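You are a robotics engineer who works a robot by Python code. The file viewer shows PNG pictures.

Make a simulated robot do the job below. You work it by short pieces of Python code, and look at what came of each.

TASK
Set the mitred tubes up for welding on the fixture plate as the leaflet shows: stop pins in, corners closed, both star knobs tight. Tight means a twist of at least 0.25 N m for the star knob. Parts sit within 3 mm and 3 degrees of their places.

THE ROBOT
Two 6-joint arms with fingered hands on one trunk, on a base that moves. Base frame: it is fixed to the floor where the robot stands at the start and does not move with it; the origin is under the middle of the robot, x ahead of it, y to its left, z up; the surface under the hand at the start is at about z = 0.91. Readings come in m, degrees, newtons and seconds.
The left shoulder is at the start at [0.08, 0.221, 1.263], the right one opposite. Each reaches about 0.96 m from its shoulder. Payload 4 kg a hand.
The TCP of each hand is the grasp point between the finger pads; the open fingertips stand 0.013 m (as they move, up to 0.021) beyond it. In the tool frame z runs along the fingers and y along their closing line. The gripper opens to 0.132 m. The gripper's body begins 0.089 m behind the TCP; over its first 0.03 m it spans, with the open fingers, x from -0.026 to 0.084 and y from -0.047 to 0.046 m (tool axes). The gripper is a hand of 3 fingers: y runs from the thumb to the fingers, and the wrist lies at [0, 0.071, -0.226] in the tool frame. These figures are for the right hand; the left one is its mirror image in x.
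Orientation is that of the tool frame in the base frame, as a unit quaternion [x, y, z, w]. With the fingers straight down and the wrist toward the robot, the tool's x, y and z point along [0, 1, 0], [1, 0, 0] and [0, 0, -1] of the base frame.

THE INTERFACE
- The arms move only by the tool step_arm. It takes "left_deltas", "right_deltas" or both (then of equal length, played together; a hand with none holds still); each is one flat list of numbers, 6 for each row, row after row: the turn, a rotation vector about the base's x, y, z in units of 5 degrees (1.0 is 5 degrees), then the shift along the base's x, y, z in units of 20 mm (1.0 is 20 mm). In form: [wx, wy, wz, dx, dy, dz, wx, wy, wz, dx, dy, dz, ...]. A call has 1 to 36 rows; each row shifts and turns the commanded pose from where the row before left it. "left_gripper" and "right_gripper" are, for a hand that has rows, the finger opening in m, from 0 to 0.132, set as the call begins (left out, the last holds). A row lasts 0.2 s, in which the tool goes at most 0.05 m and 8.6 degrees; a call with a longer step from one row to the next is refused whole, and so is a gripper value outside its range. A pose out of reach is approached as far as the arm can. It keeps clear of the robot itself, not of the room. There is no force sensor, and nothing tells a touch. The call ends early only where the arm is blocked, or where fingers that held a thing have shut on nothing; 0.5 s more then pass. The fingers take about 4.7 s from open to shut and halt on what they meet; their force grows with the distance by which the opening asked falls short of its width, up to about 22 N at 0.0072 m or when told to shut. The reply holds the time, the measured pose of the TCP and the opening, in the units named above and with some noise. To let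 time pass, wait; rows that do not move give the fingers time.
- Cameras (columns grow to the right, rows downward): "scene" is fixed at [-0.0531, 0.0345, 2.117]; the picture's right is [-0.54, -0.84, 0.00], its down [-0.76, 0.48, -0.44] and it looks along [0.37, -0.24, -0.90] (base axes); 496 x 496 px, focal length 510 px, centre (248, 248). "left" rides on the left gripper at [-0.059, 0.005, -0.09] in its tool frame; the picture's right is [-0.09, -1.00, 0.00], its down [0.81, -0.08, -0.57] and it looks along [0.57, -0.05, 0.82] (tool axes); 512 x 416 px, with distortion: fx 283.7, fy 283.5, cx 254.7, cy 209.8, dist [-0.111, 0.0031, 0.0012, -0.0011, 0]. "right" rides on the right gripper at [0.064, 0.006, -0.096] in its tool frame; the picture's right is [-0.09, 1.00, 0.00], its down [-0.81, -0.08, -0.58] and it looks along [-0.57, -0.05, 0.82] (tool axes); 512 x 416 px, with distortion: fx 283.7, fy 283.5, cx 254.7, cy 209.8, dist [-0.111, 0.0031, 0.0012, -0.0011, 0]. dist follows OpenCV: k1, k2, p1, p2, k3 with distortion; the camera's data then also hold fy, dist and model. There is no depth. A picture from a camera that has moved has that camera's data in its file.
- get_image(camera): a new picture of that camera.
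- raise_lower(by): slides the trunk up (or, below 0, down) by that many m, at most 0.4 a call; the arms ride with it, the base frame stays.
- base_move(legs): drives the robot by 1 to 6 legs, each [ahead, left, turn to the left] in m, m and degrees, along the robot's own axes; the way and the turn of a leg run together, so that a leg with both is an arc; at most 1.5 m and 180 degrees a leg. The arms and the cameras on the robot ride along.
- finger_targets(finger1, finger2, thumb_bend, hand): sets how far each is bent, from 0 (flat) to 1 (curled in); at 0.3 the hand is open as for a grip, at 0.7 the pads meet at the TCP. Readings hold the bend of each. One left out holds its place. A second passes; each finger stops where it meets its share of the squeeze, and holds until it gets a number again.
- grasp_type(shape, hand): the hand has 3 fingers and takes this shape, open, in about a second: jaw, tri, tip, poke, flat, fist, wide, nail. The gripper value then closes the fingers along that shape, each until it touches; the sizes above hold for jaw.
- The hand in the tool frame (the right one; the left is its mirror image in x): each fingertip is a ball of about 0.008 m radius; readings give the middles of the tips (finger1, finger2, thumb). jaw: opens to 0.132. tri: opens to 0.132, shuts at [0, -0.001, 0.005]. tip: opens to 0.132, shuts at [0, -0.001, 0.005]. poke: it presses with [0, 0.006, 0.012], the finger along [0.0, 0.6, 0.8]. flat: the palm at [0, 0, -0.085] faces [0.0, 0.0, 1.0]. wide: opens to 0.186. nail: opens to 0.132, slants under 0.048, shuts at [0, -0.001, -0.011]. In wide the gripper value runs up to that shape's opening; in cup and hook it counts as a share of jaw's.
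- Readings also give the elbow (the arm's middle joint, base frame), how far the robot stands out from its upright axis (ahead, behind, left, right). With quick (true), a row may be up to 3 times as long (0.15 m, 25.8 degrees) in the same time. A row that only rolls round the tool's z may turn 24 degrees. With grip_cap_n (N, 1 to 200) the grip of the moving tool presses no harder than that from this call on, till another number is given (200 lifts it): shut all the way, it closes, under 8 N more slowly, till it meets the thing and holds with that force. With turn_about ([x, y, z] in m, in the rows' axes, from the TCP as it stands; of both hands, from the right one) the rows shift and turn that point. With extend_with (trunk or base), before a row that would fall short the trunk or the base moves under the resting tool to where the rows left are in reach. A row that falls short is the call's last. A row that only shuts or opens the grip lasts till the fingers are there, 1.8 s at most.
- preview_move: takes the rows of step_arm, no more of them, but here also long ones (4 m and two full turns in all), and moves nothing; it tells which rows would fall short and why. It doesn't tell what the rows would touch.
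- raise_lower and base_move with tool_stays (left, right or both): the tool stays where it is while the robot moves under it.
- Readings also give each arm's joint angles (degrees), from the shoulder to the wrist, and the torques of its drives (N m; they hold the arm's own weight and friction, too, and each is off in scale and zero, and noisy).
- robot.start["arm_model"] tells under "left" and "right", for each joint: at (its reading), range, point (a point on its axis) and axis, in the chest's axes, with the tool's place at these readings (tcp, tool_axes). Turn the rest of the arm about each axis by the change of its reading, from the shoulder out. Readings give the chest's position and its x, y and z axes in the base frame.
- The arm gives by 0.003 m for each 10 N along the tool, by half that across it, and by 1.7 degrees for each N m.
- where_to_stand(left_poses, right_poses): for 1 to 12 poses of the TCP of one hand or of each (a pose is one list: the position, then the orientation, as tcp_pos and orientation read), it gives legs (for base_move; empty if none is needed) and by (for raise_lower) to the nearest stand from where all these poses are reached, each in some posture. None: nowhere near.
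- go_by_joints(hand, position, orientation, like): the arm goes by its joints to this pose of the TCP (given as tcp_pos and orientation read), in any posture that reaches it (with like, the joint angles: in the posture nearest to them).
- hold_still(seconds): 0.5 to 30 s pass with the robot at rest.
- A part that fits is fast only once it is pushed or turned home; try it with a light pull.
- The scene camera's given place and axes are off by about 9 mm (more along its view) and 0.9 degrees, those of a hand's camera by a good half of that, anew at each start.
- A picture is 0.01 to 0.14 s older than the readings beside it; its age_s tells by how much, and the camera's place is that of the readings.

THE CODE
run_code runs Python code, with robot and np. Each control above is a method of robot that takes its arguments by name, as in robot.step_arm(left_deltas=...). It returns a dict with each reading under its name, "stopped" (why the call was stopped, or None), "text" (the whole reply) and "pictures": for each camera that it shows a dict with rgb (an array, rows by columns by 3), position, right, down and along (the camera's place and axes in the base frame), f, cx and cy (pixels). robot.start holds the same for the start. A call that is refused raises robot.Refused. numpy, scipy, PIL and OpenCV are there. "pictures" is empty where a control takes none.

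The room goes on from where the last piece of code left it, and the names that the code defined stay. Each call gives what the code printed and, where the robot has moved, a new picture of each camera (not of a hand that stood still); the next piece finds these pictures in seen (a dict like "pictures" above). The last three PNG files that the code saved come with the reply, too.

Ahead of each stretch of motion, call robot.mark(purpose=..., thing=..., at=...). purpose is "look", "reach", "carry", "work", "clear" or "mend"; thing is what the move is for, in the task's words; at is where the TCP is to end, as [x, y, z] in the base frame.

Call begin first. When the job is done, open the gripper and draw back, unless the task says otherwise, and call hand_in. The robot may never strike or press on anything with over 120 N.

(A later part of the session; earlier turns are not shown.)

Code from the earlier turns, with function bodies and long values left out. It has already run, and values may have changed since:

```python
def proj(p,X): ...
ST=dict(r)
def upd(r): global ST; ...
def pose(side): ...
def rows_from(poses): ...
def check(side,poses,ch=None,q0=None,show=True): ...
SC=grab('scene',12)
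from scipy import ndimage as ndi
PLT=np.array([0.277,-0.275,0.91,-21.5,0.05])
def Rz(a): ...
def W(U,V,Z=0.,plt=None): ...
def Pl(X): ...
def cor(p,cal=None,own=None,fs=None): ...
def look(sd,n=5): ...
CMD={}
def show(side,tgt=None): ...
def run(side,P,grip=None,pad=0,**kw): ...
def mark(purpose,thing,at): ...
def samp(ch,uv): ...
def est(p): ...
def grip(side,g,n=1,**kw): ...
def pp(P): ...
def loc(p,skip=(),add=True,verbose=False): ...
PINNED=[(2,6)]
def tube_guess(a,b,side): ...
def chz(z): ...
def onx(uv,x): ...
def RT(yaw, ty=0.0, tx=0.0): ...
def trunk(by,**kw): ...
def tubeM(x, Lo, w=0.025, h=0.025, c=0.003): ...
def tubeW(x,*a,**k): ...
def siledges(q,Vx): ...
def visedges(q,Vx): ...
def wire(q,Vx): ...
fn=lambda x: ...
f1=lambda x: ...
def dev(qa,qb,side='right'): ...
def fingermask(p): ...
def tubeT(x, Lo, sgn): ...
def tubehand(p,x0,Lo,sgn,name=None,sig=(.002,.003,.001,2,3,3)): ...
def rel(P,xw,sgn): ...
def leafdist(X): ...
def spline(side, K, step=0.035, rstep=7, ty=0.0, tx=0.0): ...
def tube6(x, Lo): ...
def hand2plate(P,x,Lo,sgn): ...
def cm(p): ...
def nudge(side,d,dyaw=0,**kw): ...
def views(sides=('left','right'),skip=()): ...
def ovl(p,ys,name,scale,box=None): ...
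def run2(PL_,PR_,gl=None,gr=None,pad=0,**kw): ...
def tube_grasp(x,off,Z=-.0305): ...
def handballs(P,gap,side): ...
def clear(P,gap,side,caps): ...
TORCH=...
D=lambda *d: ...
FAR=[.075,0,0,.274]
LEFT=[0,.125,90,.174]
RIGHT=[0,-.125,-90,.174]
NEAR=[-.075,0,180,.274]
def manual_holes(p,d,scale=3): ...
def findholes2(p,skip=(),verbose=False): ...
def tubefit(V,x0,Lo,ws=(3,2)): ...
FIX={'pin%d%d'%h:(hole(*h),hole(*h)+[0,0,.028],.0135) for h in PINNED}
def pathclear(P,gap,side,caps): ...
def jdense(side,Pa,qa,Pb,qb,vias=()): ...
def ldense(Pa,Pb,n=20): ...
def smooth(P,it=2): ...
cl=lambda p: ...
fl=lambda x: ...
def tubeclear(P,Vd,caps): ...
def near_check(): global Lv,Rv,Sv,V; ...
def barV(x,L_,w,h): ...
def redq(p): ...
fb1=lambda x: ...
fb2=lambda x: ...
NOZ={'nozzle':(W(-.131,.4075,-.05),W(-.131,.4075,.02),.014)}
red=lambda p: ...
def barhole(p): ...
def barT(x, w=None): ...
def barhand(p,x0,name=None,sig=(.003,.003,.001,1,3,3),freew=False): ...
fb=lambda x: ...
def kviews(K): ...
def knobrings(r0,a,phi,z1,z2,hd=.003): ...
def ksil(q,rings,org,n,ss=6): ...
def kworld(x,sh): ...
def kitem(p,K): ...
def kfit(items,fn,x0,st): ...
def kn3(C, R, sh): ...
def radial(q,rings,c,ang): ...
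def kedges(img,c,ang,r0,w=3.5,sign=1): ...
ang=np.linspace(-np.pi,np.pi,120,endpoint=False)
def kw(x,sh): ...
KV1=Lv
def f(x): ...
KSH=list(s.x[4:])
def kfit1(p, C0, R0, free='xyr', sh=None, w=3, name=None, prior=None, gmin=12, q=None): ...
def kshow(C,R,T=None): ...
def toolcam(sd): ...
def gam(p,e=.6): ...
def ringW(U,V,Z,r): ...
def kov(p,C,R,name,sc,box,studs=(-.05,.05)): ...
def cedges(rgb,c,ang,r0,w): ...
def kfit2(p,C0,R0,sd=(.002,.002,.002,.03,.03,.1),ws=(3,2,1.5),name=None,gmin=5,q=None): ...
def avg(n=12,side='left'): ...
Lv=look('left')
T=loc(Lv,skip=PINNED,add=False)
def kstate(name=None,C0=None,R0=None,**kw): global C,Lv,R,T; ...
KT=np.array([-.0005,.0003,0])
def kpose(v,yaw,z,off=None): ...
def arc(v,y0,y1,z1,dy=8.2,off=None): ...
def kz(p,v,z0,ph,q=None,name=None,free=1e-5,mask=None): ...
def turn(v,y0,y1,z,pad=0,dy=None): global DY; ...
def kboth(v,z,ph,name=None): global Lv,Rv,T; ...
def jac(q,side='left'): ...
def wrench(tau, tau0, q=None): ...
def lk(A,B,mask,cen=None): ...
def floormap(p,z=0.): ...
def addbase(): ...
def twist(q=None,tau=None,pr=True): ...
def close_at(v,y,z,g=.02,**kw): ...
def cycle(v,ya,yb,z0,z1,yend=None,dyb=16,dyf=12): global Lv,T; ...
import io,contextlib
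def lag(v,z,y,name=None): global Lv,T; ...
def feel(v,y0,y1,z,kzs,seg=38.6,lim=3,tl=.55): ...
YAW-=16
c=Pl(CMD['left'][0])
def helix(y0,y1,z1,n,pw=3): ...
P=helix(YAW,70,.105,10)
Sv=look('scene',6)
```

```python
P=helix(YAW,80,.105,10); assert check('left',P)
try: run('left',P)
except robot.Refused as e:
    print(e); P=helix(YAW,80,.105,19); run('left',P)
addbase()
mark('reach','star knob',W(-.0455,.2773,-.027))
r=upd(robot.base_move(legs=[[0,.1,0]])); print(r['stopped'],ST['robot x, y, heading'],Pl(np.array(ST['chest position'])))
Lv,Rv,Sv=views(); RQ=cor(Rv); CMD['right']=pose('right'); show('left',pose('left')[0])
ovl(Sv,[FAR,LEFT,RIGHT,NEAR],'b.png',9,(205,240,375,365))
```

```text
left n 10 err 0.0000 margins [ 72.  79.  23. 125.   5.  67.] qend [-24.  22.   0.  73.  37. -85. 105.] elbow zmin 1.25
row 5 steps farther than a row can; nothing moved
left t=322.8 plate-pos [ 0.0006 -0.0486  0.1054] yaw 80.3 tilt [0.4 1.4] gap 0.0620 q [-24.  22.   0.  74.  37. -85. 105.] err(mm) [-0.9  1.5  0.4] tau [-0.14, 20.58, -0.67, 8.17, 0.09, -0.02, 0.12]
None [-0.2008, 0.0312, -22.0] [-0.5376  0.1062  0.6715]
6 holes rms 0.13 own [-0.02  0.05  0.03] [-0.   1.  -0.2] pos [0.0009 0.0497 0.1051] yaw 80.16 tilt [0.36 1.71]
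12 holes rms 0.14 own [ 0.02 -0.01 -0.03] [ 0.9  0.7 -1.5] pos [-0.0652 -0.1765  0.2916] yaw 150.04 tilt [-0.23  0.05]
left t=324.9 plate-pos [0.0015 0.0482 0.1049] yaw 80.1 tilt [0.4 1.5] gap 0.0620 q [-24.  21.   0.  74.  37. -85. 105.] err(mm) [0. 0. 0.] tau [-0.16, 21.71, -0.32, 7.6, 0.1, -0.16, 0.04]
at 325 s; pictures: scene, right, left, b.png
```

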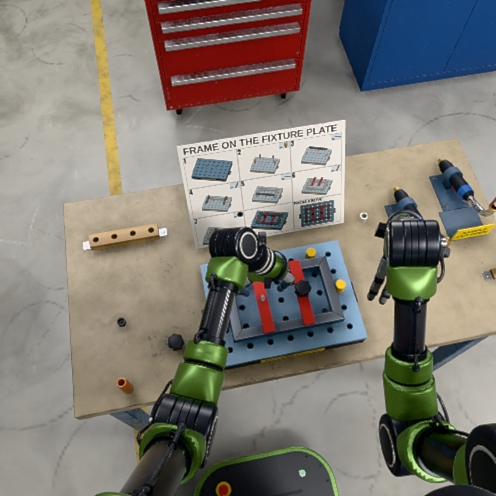

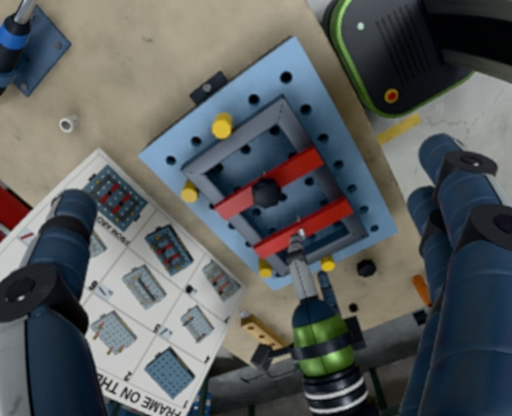

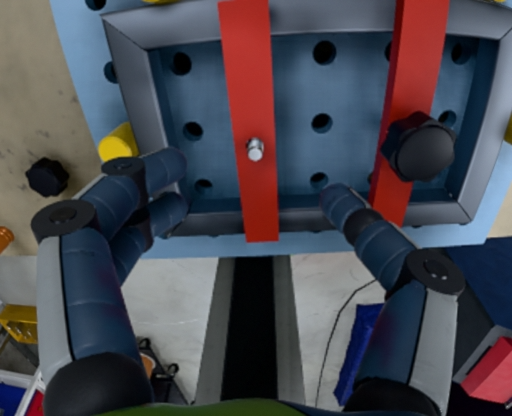

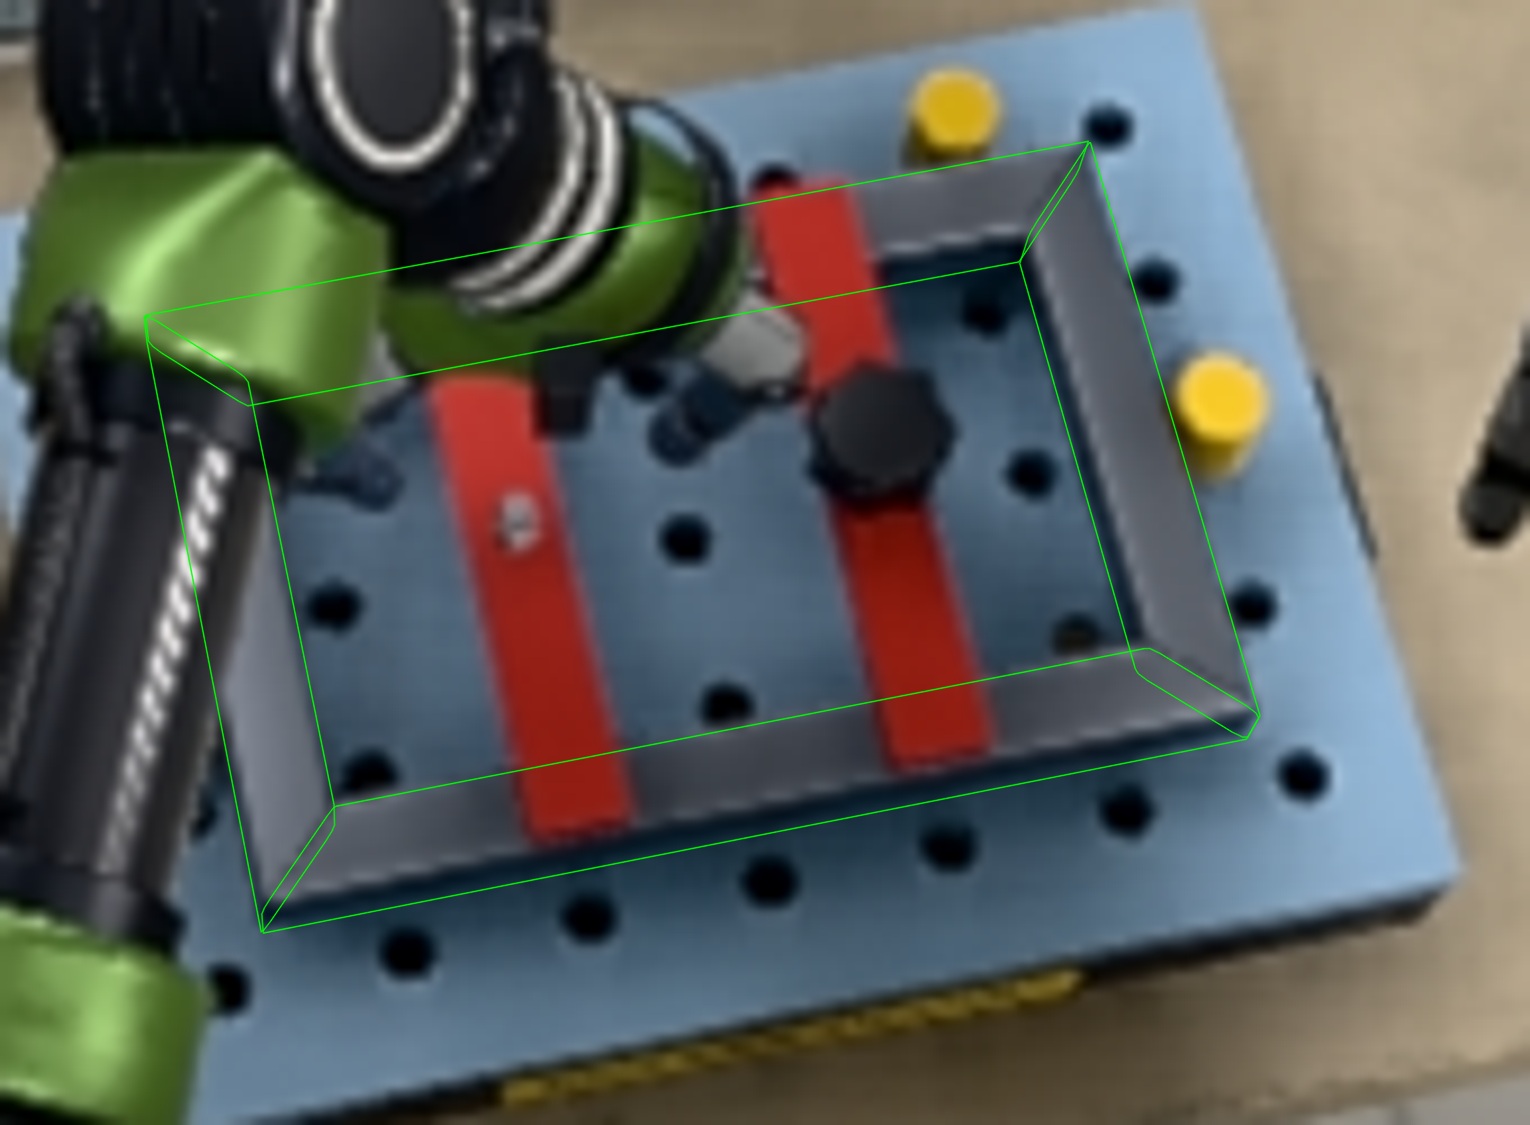

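```python
ks=[]
for p,nm in((KV1,'a.png'),(Lv,'b.png'),(Rv,None)):
    C,R=kfit2(p,W(-.0455,.2773,-.0252),Rz(PLT[3]+3),sd=(.003,.003,1e-5,1e-5,1e-5,.15),name=nm,gmin=12); kshow(C,R)
CMD['left']=(est(Lv)[0],RT(80.1,1.5)); c=Pl(CMD['left'][0]); print(c)
P=spline('left',[(c[0],c[1],c[2],80.1,1.5,0),(-.024,.17,.10,94,1.5,0),(-.044,.266,.06,104,1.5,0),(-.0452,.2752,.012,106,1.5,0),(-.0452,.2752,-.0268,106,1.5,0)])
check('left',P); pathclear(P,.062,'left',{**FIX,**TORCH,**NOZ})
```

```text
n 72 rms 0.36 knob [-0.0456  0.2774 -0.0252] phase 3.2 lean [ 0. -0.]
n 80 rms 0.20 knob [-0.0459  0.2777 -0.0252] phase 3.1 lean [ 0. -0.]
n 120 rms 0.35 knob [-0.0456  0.2779 -0.0252] phase 3.6 lean [0. 0.]
[0.0009 0.0497 0.1051]
left n 11 err 0.0000 margins [ 83.  69.  54. 125.  27.  64.] qend [  2.   5.   0.  75.  39. -73.  95.] elbow zmin 1.21
{} leaf 0.207
at 325 s; pictures: a.png, b.png
```

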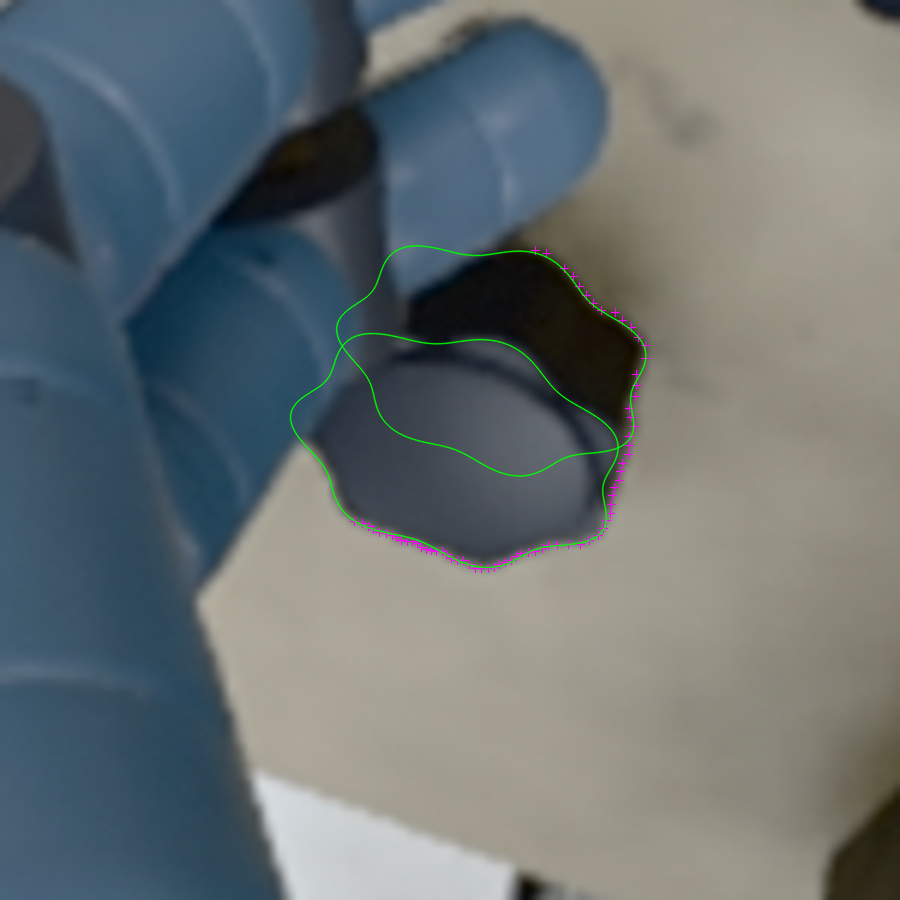

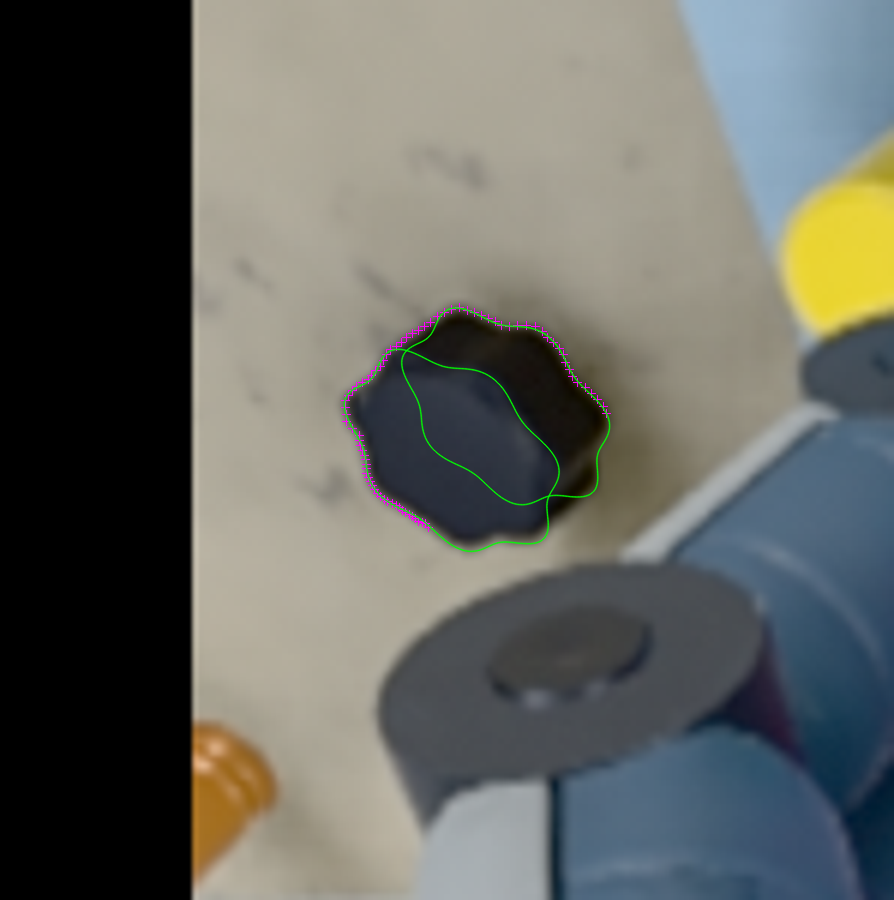

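```python
P=spline('left',[(c[0],c[1],c[2],80.1,1.5,0),(-.024,.17,.10,94,1.5,0),(-.044,.267,.06,104,1.5,0),(-.0451,.2765,.015,106,1.5,0),(-.0451,.2765,-.0272,106,1.5,0)],step=.03)
assert check('left',P); mark('reach','star knob',P[-1][0])
run('left',P,pad=1); addbase()
Lv=look('left'); T=loc(Lv,skip=PINNED,add=False)
C,R=kfit1(Lv,W(-.0457,.2776,-.025),Rz(PLT[3]+106),'xyzr',name='a.png'); kshow(C,R,T); print(Lv['tips'])
```

```text
left n 12 err 0.0000 margins [ 83.  69.  54. 125.  27.  64.] qend [  2.   5.   0.  74.  39. -73.  94.] elbow zmin 1.21
left t=328.6 plate-pos [-0.0457  0.2771 -0.0272] yaw 106.1 tilt [-0.2  1.7] gap 0.0620 q [  2.   4.   0.  76.  39. -72.  95.] err(mm) [-0.6  0.6 -0. ] tau [-0.36, 13.36, -0.67, 7.39, 0.18, -0.08, 0.07]
1 holes rms 0.01 own [ 0.02 -0.03 -0.01] [-0.8 -1.   1.5] pos [-0.047   0.2783 -0.0271] yaw 106.19 tilt [-0.3   1.84]
n 113 rms 0.27 knob [-0.0452  0.2779 -0.0245] phase 105.9 lean [ 0. -0.] | in tool [-0.0016 -0.0008 -0.0026] axis [-0.2  1.8] lobe -0.3
[[-0.0119  0.0392  0.0049]
 [ 0.0117  0.0387  0.0041]
 [-0.0008 -0.0395  0.0043]]
at 329 s; pictures: scene, right, left, a.png
```

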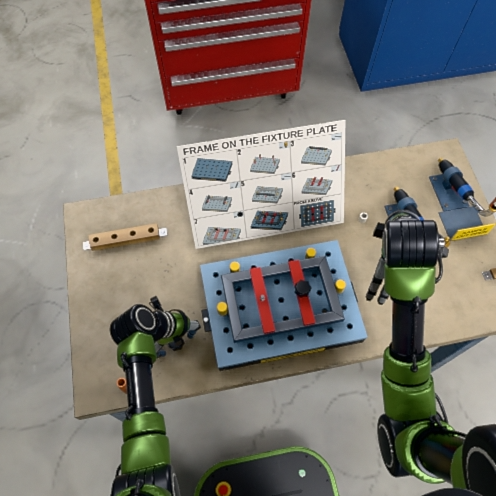

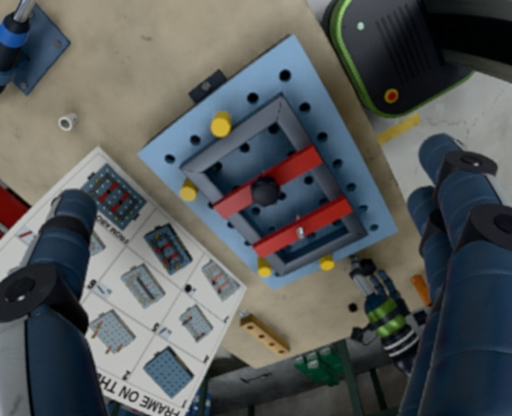

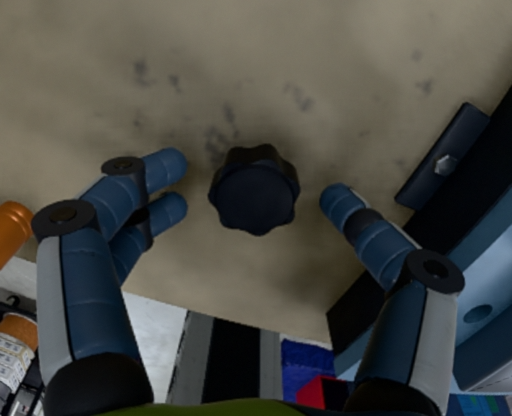

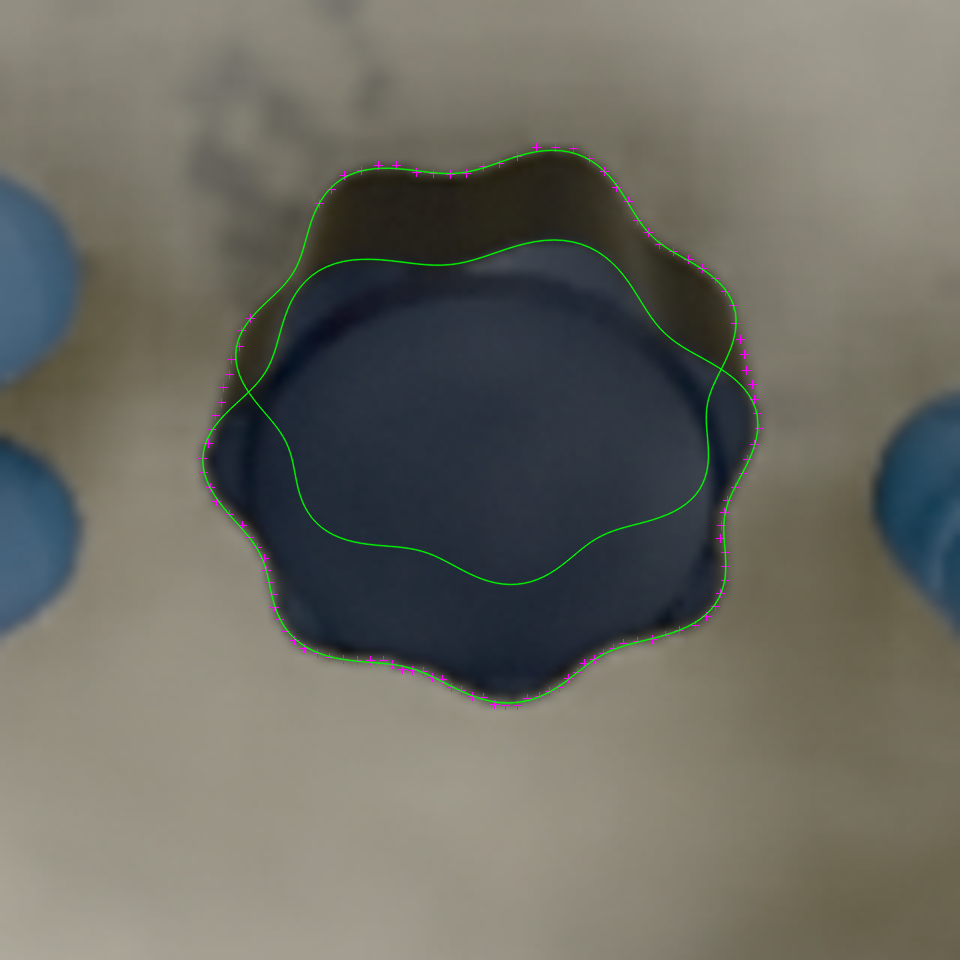

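```python
X,R_=CMD['left']; run('left',[(X,R_),(X+D(.0011,-.0008,0),R_)],grip=.02,pad=4,grip_cap_n=12)
Lv=look('left'); T=loc(Lv,skip=PINNED,add=False)
C,R=kfit1(Lv,C,R,'xyzrt',name='a.png'); kshow(C,R,T); print(Lv['tips'])
```

```text
left t=329.8 plate-pos [-0.0441  0.2753 -0.0278] yaw 106.1 tilt [-0.2  1.7] gap 0.0361 q [  1.   4.   0.  75.  39. -72.  95.] err(mm) [-0.1 -0.4 -0.6] tau [0.04, 12.95, -1.01, 7.49, 0.19, -0.15, -0.02]
1 holes rms 0.01 own [-0.01 -0.03  0.02] [-1.   0.7  0.4] pos [-0.0452  0.2772 -0.0275] yaw 106.14 tilt [-0.4   1.78]
n 75 rms 0.25 knob [-0.0456  0.2789 -0.0239] phase 105.1 lean [-0.2  1.9] | in tool [-0.      0.0019 -0.0035] axis [-0.4  3.7] lobe -1.1
[[-0.011   0.0256  0.0045]
 [ 0.0116  0.0263  0.0045]
 [ 0.     -0.0242  0.0036]]
at 330 s; pictures: scene, left, a.png
```

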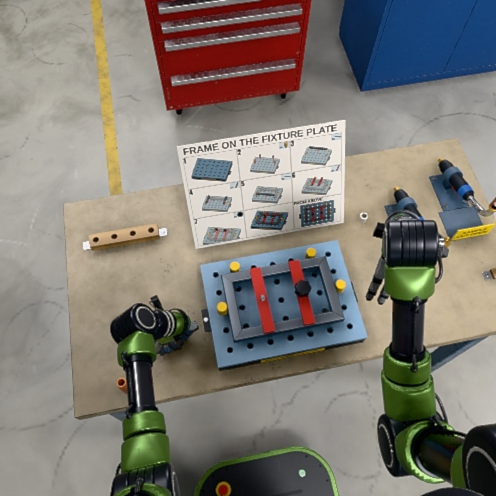

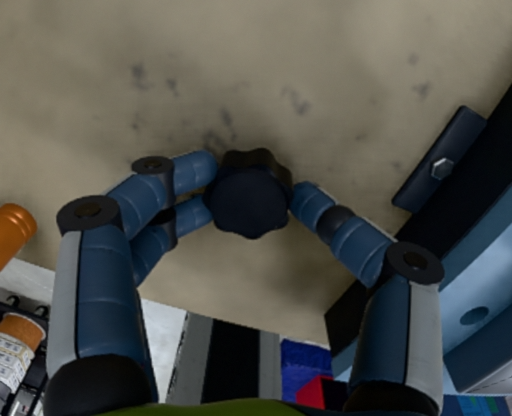

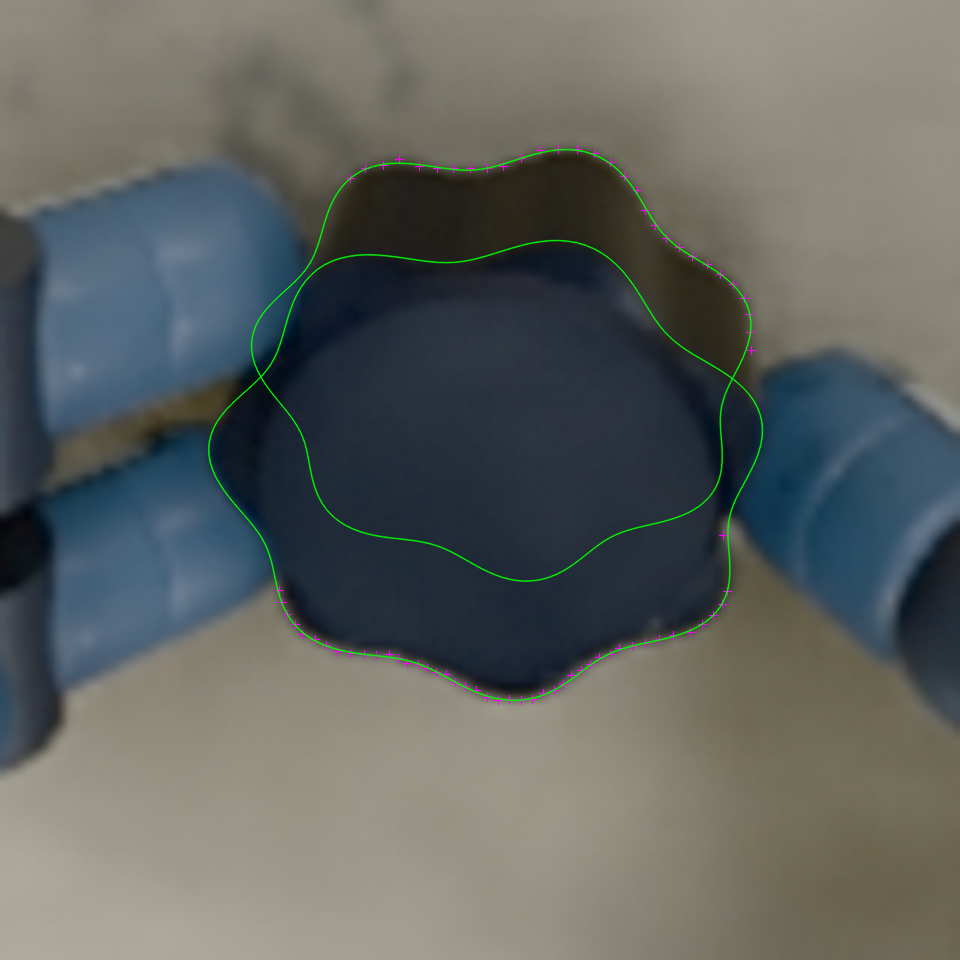

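```python
KC,KR=T[1].T@(C-T[0]),T[1].T@R; hbt=KC-KR[:,2]*.024; print(hbt)
c=Pl(CMD['left'][0]); TY=3.1
tg=Pl(W(.0012,.05,.056)-RT(132,TY)@hbt); print(tg)
P=spline('left',[(c[0],c[1],c[2],106,1.5,0),(c[0],c[1]-.002,.01,106.5,1.6,0),(-.038,.238,.074,112,2,0),(-.018,.14,.105,123,2.6,0),(tg[0]-.002,tg[1]+.012,.099,131,3,0),(tg[0],tg[1],tg[2],132,TY,0)],step=.03)
assert check('left',P); pathclear(P,.034,'left',{**FIX,**TORCH,**NOZ})
mark('carry','star knob',W(tg[0],tg[1],.066))
run('left',P,pad=3); addbase()
kstate('a.png'); print('by earlier pose',Pl(T[0]+T[1]@hbt))
Rv=look('right',8); loc(Rv,skip=PINNED,add=False); RQ=cor(Rv); C2,R2=kfit2(Rv,C,R,sd=(.002,.002,1e-5,1e-5,1e-5,.02),name='b.png'); kshow(C2,R2)
```

```text
[0.0002 0.0003 0.0204]
[0.0023 0.0491 0.0764]
left n 12 err 0.0000 margins [ 78.  69.  52. 125.  35.  14.] qend [-29.  16.   0.  77.  13. -59. 158.] elbow zmin 1.21
{'studL': 0.0223} leaf 0.212
left t=332.9 plate-pos [0.0036 0.0475 0.0774] yaw 131.9 tilt [-2.   2.4] gap 0.0354 q [-29.  16.   0.  78.  13. -59. 158.] err(mm) [ 1.3 -1.5  1. ] tau [-0.01, 18.77, -0.81, 8.13, -0.01, 0.25, -0.09]
5 holes rms 0.06 own [ 0.03 -0.04  0.01] [-1.3 -0.5 -0.2] pos [0.002  0.0498 0.0768] yaw 131.80 tilt [-1.89  2.44]
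n 55 rms 0.48 knob [0.0009 0.0505 0.0804] phase 131.0 lean [-2.8 -0.9] | in tool [ 0.0003  0.0015 -0.0036] axis [2.5 4.3] lobe -0.8
   hub bottom [0.0021 0.0509 0.0564] tips [-0.011   0.0256  0.0045  0.0121  0.0247  0.0051  0.     -0.0242  0.0036]
by earlier pose [0.001  0.0508 0.0564]
11 holes rms 0.13 own [ 0.06 -0.08 -0.05] [ 0.   0.1 -0.7] pos [-0.065  -0.1736  0.2926] yaw 149.99 tilt [-0.31 -0.14]
n 94 rms 0.53 knob [0.0009 0.0497 0.0804] phase 131.9 lean [-2.8 -1. ]
at 333 s; pictures: scene, left, a.png, b.png
```

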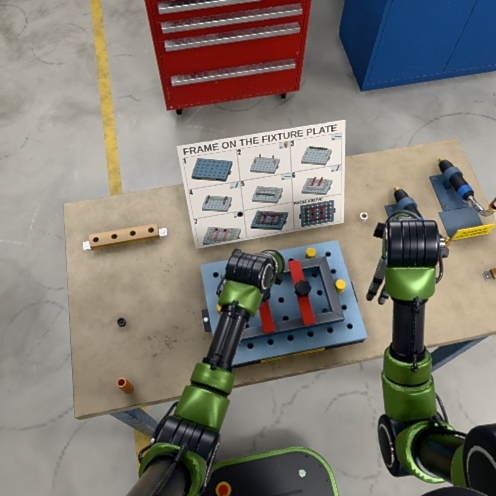

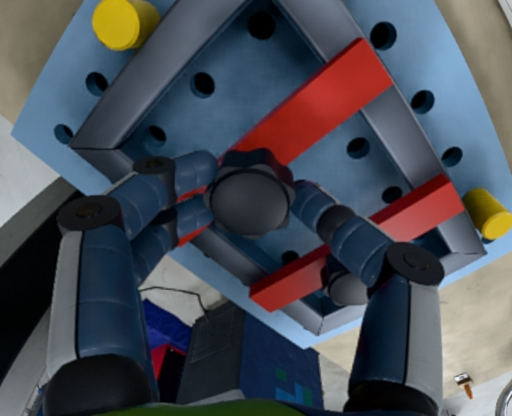

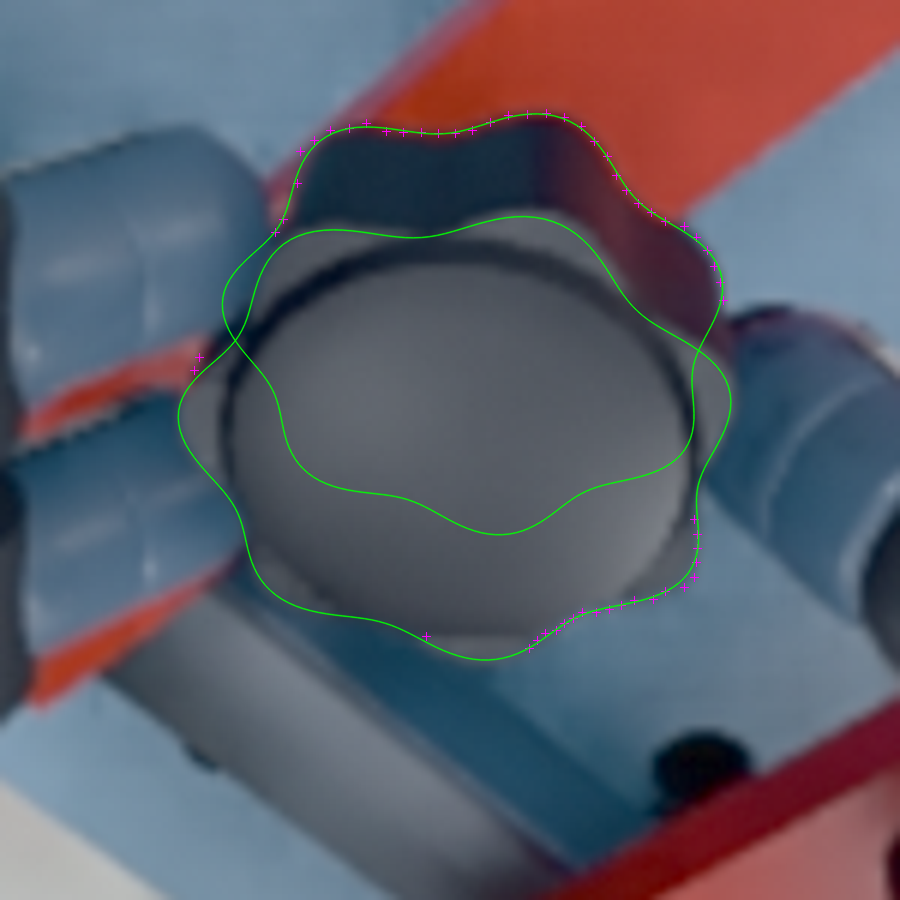

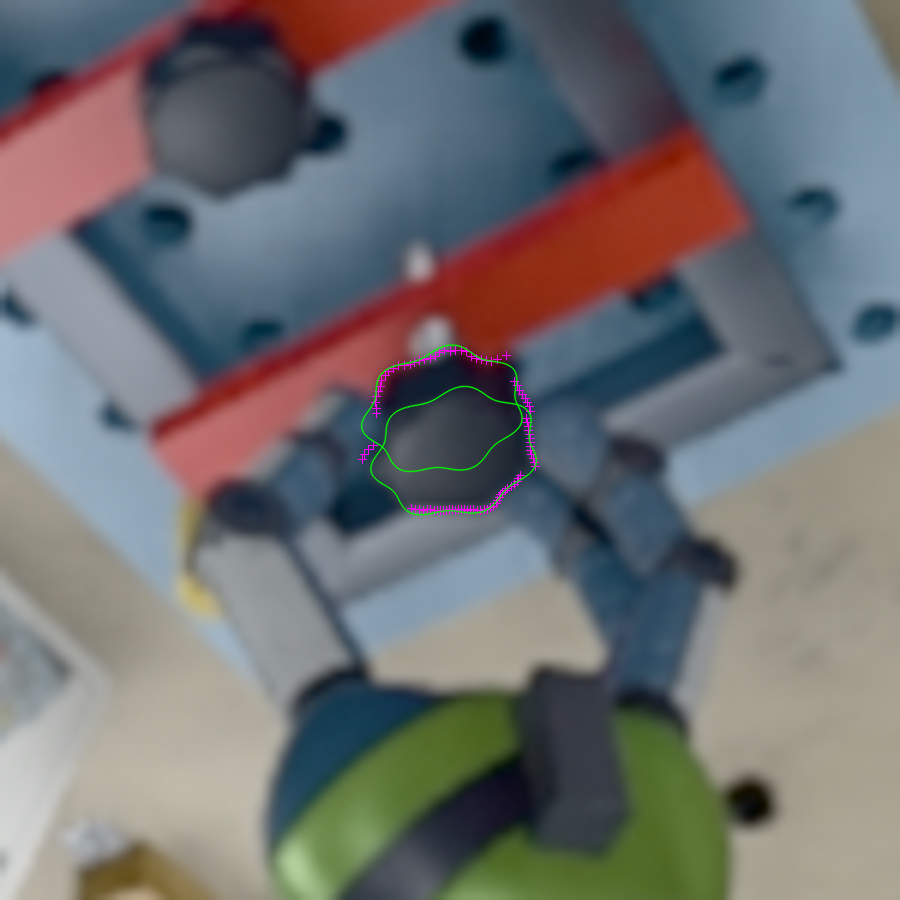

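```python
nudge('left',[(-.0013,-.0006,-.003),(-.0013,-.0006,-.0128)],step=.002,blend=.001,pad=1)
kstate('a.png'); twist(); print(Pl(CMD['left'][0]))
```

```text
left n 8 err 0.0000 margins [ 78.  82.  70. 151.  56.  14.] qend [-29.  16.   0.  75.  13. -56. 157.] elbow zmin 1.23
left t=334.8 plate-pos [0.0015 0.0492 0.0654] yaw 131.9 tilt [-1.7  2.2] gap 0.0347 q [-29.  16.   0.  76.  13. -57. 158.] err(mm) [0.6 0.8 1.8] tau [-1.66, 16.75, -1.05, 6.48, 0.3, -0.16, 0.25]
5 holes rms 0.11 own [ 0.02 -0.12  0.02] [0.  0.1 0.6] pos [0.0005 0.0495 0.0649] yaw 131.82 tilt [-1.83  2.31]
n 65 rms 0.38 knob [0.0002 0.0501 0.0685] phase 130.8 lean [-0.4  0.3] | in tool [-0.0002  0.0009 -0.0035] axis [-0.1  3.4] lobe -1.0
   hub bottom [0.0004 0.05   0.0445] tips [-0.0118  0.0237  0.0047  0.0121  0.0247  0.0051 -0.0003 -0.0251  0.0033]
   wrist moment [-0.22  0.48  0.1 ] twist -0.05 (base rms 0.058)
[0.001  0.0485 0.0636]
at 335 s; pictures: scene, left, a.png
```

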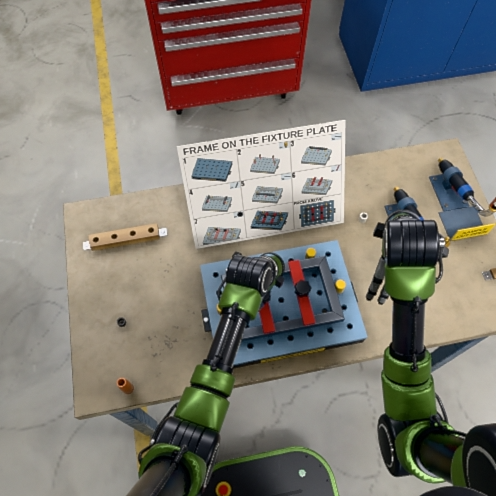

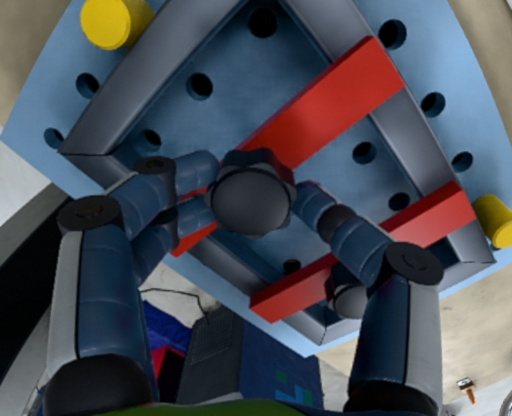

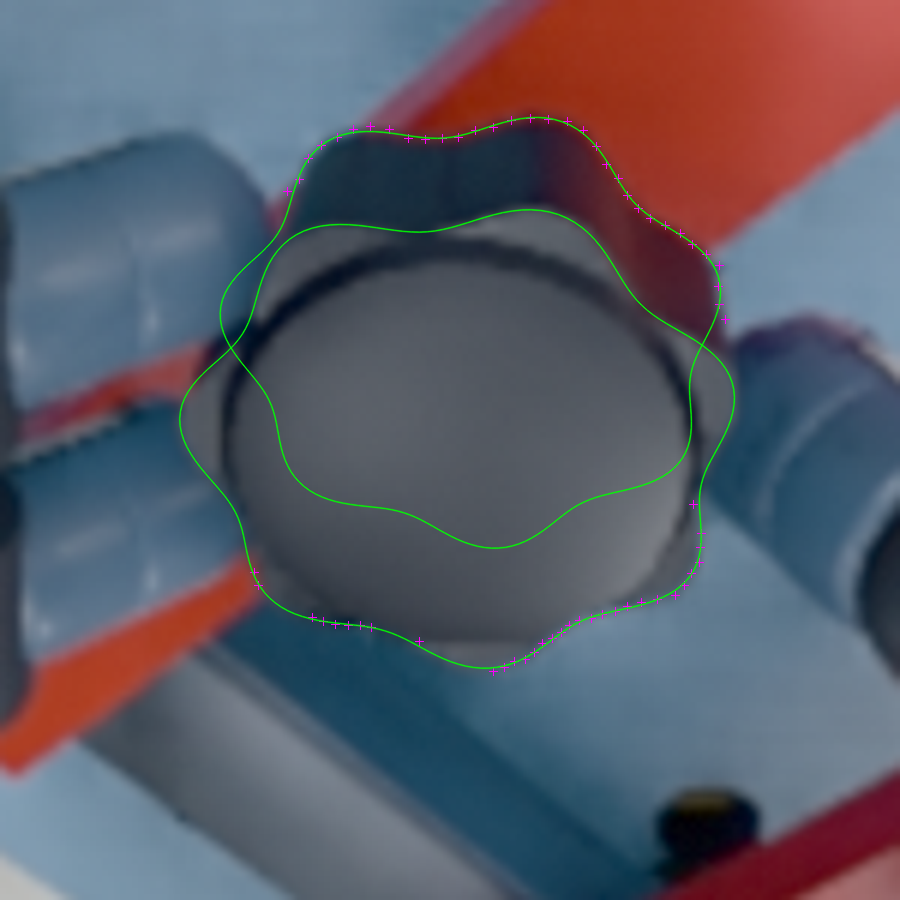

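```python
OFF=np.array([.0015,-.0006,0]); KNR={'knobR':(W(0,-.05,.045),W(0,-.05,.055),.0235)}
P=arc(.05,132,-176.6,.0618,12); assert check('left',P); pathclear(P,.05,'left',{**{k:v for k,v in FIX.items() if k!='studL'},**KNR})
mark('work','star knob',P[-1][0])
turn(.05,132,-176.6,.0618,dy=12); twist(); lag(.05,.0667,-176.6,'a.png'); kz(look('right',8),.05,.0667,-176.6,q=RQ); print(pp(T))
```

```text
left n 26 err 0.0000 margins [ 70.  82.  31. 127.   3.  15.] qend [ -35.   18.    0.   72.  -25.  -62. -135.] elbow zmin 1.23
{'knobR': 0.0207} leaf 0.193
left t=340.7 plate-pos [0.003  0.0503 0.0636] yaw 183.4 tilt [-3.   0.6] gap 0.0340 q [ -35.   18.    0.   73.  -26.  -63. -135.] err(mm) [1.2 1.4 1.8] tau [-0.11, 16.69, -0.55, 6.16, -0.11, 0.11, 0.07]
   wrist moment [-0.24  0.23  0.12] twist 0.05 (base rms 0.058)
   knob [-0.      0.0503  0.0672] phase -177.2 lag -0.5 tips [-12.6  24.2  12.1  24.7   0.1 -23.1]
n 65 rms 0.75 knob [0.     0.05   0.0674] phase -177.5 lean [-0. -0.]
pos [0.0011 0.0501 0.0632] yaw 183.42 tilt [-3.27  0.53]
at 341 s; pictures: scene, left, a.png
```

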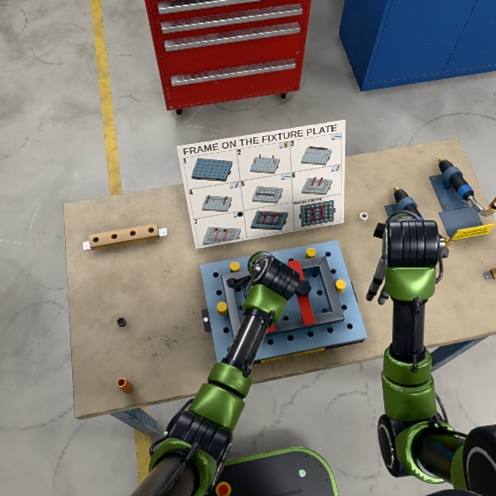

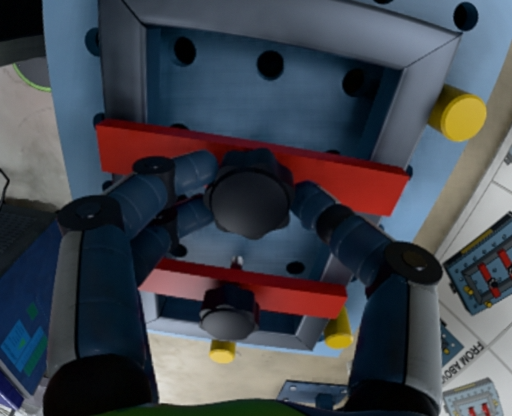

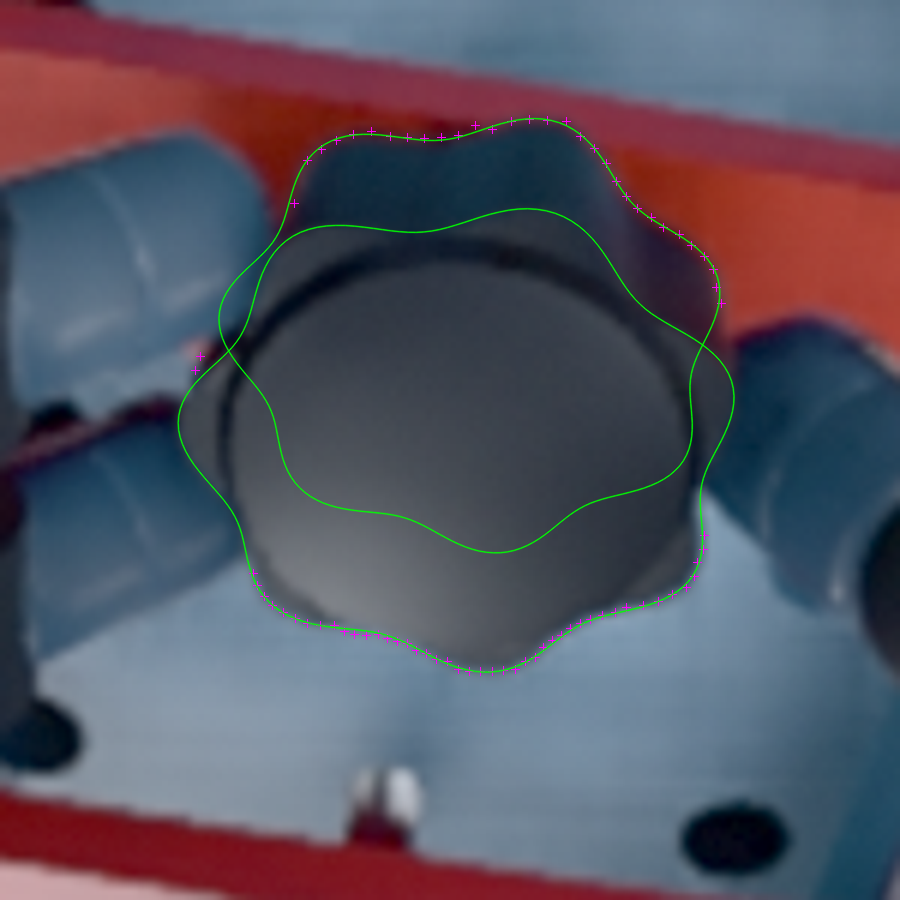

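```python
kzs=.0672; ya=-176.6; yb=131.4
for i in range(3):
    z=Pl(CMD['left'][0])[2]
    grip('left',.05); addbase()
    turn(.05,ya,yb,z,dy=16); addbase()
    lg=lag(.05,kzs,yb); e=Pl(T[0]+T[1]@KT)-[0,.05,kzs-.003]; print('off',e.round(4)); assert np.abs(e).max()<.004 and abs(lg)<5
    OFF[:2]-=.5*e[:2]; z-=.7*e[2]; yb+=lg*.7
    close_at(.05,yb,z)
    ya=yb-308.6; r=turn(.05,yb,ya,z-.0013,dy=12); kzs-=.00129; tw=twist(); lg=lag(.05,kzs,ya,'a.png'); print(pp(T))
    if abs(lg)>3.5 or r['stopped']: print('STOP'); break
    yb=ya+308.6+lg*.7
print(ya,yb,kzs,OFF)
```

```text
left t=341.8 plate-pos [0.0024 0.0494 0.0617] yaw 183.4 tilt [-3.1  0.1] gap 0.0506 q [ -35.   18.    0.   73.  -25.  -63. -135.] err(mm) [ 0.6  0.5 -0.1] tau [-0.47, 19.24, -0.99, 8.03, -0.4, 0.22, 0.11]
[[-0.012, 0.0329, 0.0048], [0.0118, 0.0322, 0.0053], [-0.0003, -0.0334, 0.0043]]
left t=346.5 plate-pos [0.0027 0.0482 0.0616] yaw 131.4 tilt [-1.9  2.5] gap 0.0504 q [-29.  16.   0.  75.  14. -56. 157.] err(mm) [ 1.4 -0.7 -0.2] tau [-0.5, 18.19, -0.88, 7.95, -0.09, 0.18, -0.02]
   knob [0.0001 0.05   0.0668] phase 130.9 lag -0.5 tips [-12.   32.9  11.8  32.2   1.3 -33.3]
off [ 0.0023 -0.0004 -0.0024]
left t=347.7 plate-pos [0.0031 0.0497 0.0621] yaw 131.4 tilt [-1.9  2.6] gap 0.0350 q [-29.  16.   0.  76.  13. -57. 157.] err(mm) [ 2.9  0.6 -1.4] tau [-1.06, 18.03, -0.87, 7.54, -0.02, -0.27, 0.16]
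[[-0.0119, 0.0244, 0.0053], [0.0118, 0.0253, 0.0053], [-0.0004, -0.0259, 0.0037]]
left t=353.5 plate-pos [0.0014 0.0509 0.0612] yaw 182.5 tilt [-3.1  0.5] gap 0.0348 q [ -35.   18.    0.   73.  -25.  -63. -136.] err(mm) [ 0.8  1.8 -1. ] tau [-1.39, 20.25, -0.76, 8.23, 0.12, 0.45, 0.35]
   wrist moment [-0.07  0.64  0.11] twist -0.10 (base rms 0.058)
   knob [0.0001 0.0502 0.066 ] phase -177.5 lag -0.1 tips [-11.9  24.4  11.8  25.3   0.3 -26. ]
pos [0.0004 0.0502 0.0613] yaw 182.57 tilt [-3.18  0.52]
left t=355.3 plate-pos [0.0008 0.0495 0.0618] yaw 182.7 tilt [-3.1  0.2] gap 0.0508 q [ -35.   17.    0.   74.  -25.  -63. -136.] err(mm) [ 0.1  0.3 -0.4] tau [-0.71, 18.55, -0.98, 8.06, -0.37, 0.0, -0.04]
[[-0.0122, 0.0331, 0.0047], [0.0125, 0.0333, 0.0045], [0.0, -0.0342, 0.0039]]
left t=359.9 plate-pos [0.0004 0.0492 0.0616] yaw 131.1 tilt [-1.9  2.5] gap 0.0509 q [-29.  16.   0.  76.  14. -57. 157.] err(mm) [ 0.2  0.1 -0.6] tau [-0.9, 18.4, -0.7, 8.47, -0.06, 0.22, 0.07]
   knob [0.0002 0.05   0.0656] phase 131.1 lag 0.1 tips [-12.2  33.1  12.5  33.3   0.  -34.2]
off [-0.0009  0.0005 -0.0009]
left t=361.1 plate-pos [-0.0002  0.0478  0.0615] yaw 130.9 tilt [-1.8  2.5] gap 0.0355 q [-29.  16.   0.  76.  14. -57. 157.] err(mm) [-0.9 -1.  -1.3] tau [-0.06, 18.09, -0.49, 7.89, -0.09, 0.11, 0.04]
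[[-0.0121, 0.0238, 0.0048], [0.0112, 0.0236, 0.0041], [-0.0006, -0.0262, 0.0025]]
left t=367.6 plate-pos [0.0007 0.0488 0.0625] yaw 182.6 tilt [-3.1 -0.1] gap 0.0346 q [ -35.   17.    0.   74.  -25.  -62. -136.] err(mm) [-0.5 -0.1  1. ] tau [0.22, 22.59, -0.78, 9.58, -0.63, 0.11, -0.17]
   wrist moment [ 0.09 -0.19  0.09] twist 0.15 (base rms 0.059)
   knob [0.     0.0501 0.0644] phase -176.1 lag 1.3 tips [-12.1  23.8  11.2  23.6   0.  -26.2]
pos [-0.0001  0.0488  0.061 ] yaw 182.67 tilt [-3.11 -0.08]
left t=369.6 plate-pos [0.0019 0.0484 0.0621] yaw 182.5 tilt [-3.  -0.1] gap 0.0493 q [ -35.   17.    0.   74.  -25.  -62. -136.] err(mm) [ 0.7 -0.5  0.6] tau [-0.63, 19.85, -0.86, 7.95, -0.48, 0.11, 0.04]
[[-0.0123, 0.0328, 0.0047], [0.0126, 0.0329, 0.0051], [0.0002, -0.0338, 0.0039]]
left t=374.2 plate-pos [0.0007 0.0477 0.0622] yaw 131.9 tilt [-1.9  2.4] gap 0.0493 q [-29.  16.   0.  76.  13. -56. 158.] err(mm) [ 0.1 -1.1  0.7] tau [-0.33, 18.31, -1.06, 8.37, -0.13, 0.19, 0.08]
   knob [0.0001 0.05   0.0643] phase 132.4 lag 0.6 tips [-12.3  32.8  12.6  32.9   0.2 -33.8]
off [-0.0004 -0.0004  0.0006]
left t=375.4 plate-pos [0.0015 0.0481 0.0613] yaw 132.3 tilt [-1.7  2.3] gap 0.0352 q [-29.  16.   0.  76.  13. -56. 158.] err(mm) [ 0.7 -0.9  0.3] tau [-0.09, 16.93, -0.62, 7.17, -0.3, -0.45, 0.07]
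[[-0.0124, 0.0248, 0.0048], [0.0117, 0.0245, 0.0052], [-0.0003, -0.0243, 0.0039]]
left t=381.8 plate-pos [0.0014 0.0487 0.0605] yaw 183.8 tilt [-3.1  0.1] gap 0.0352 q [ -35.   18.    0.   73.  -26.  -63. -134.] err(mm) [ 0.1 -0.3  0.8] tau [-1.48, 21.42, -1.41, 9.53, -0.26, 0.11, 0.15]
   wrist moment [-0.09  0.16 -0.03] twist -0.08 (base rms 0.058)
   knob [-0.0001  0.05    0.0631] phase -175.6 lag 0.6 tips [-11.8  25.1  11.7  24.5  -0.3 -24.3]
pos [0.0005 0.0488 0.0604] yaw 183.88 tilt [-2.97  0.17]
-176.2402514644996 132.75660954484258 0.06333 [ 0.001  -0.0004  0.    ]
at 382 s; pictures: scene, a.png
```

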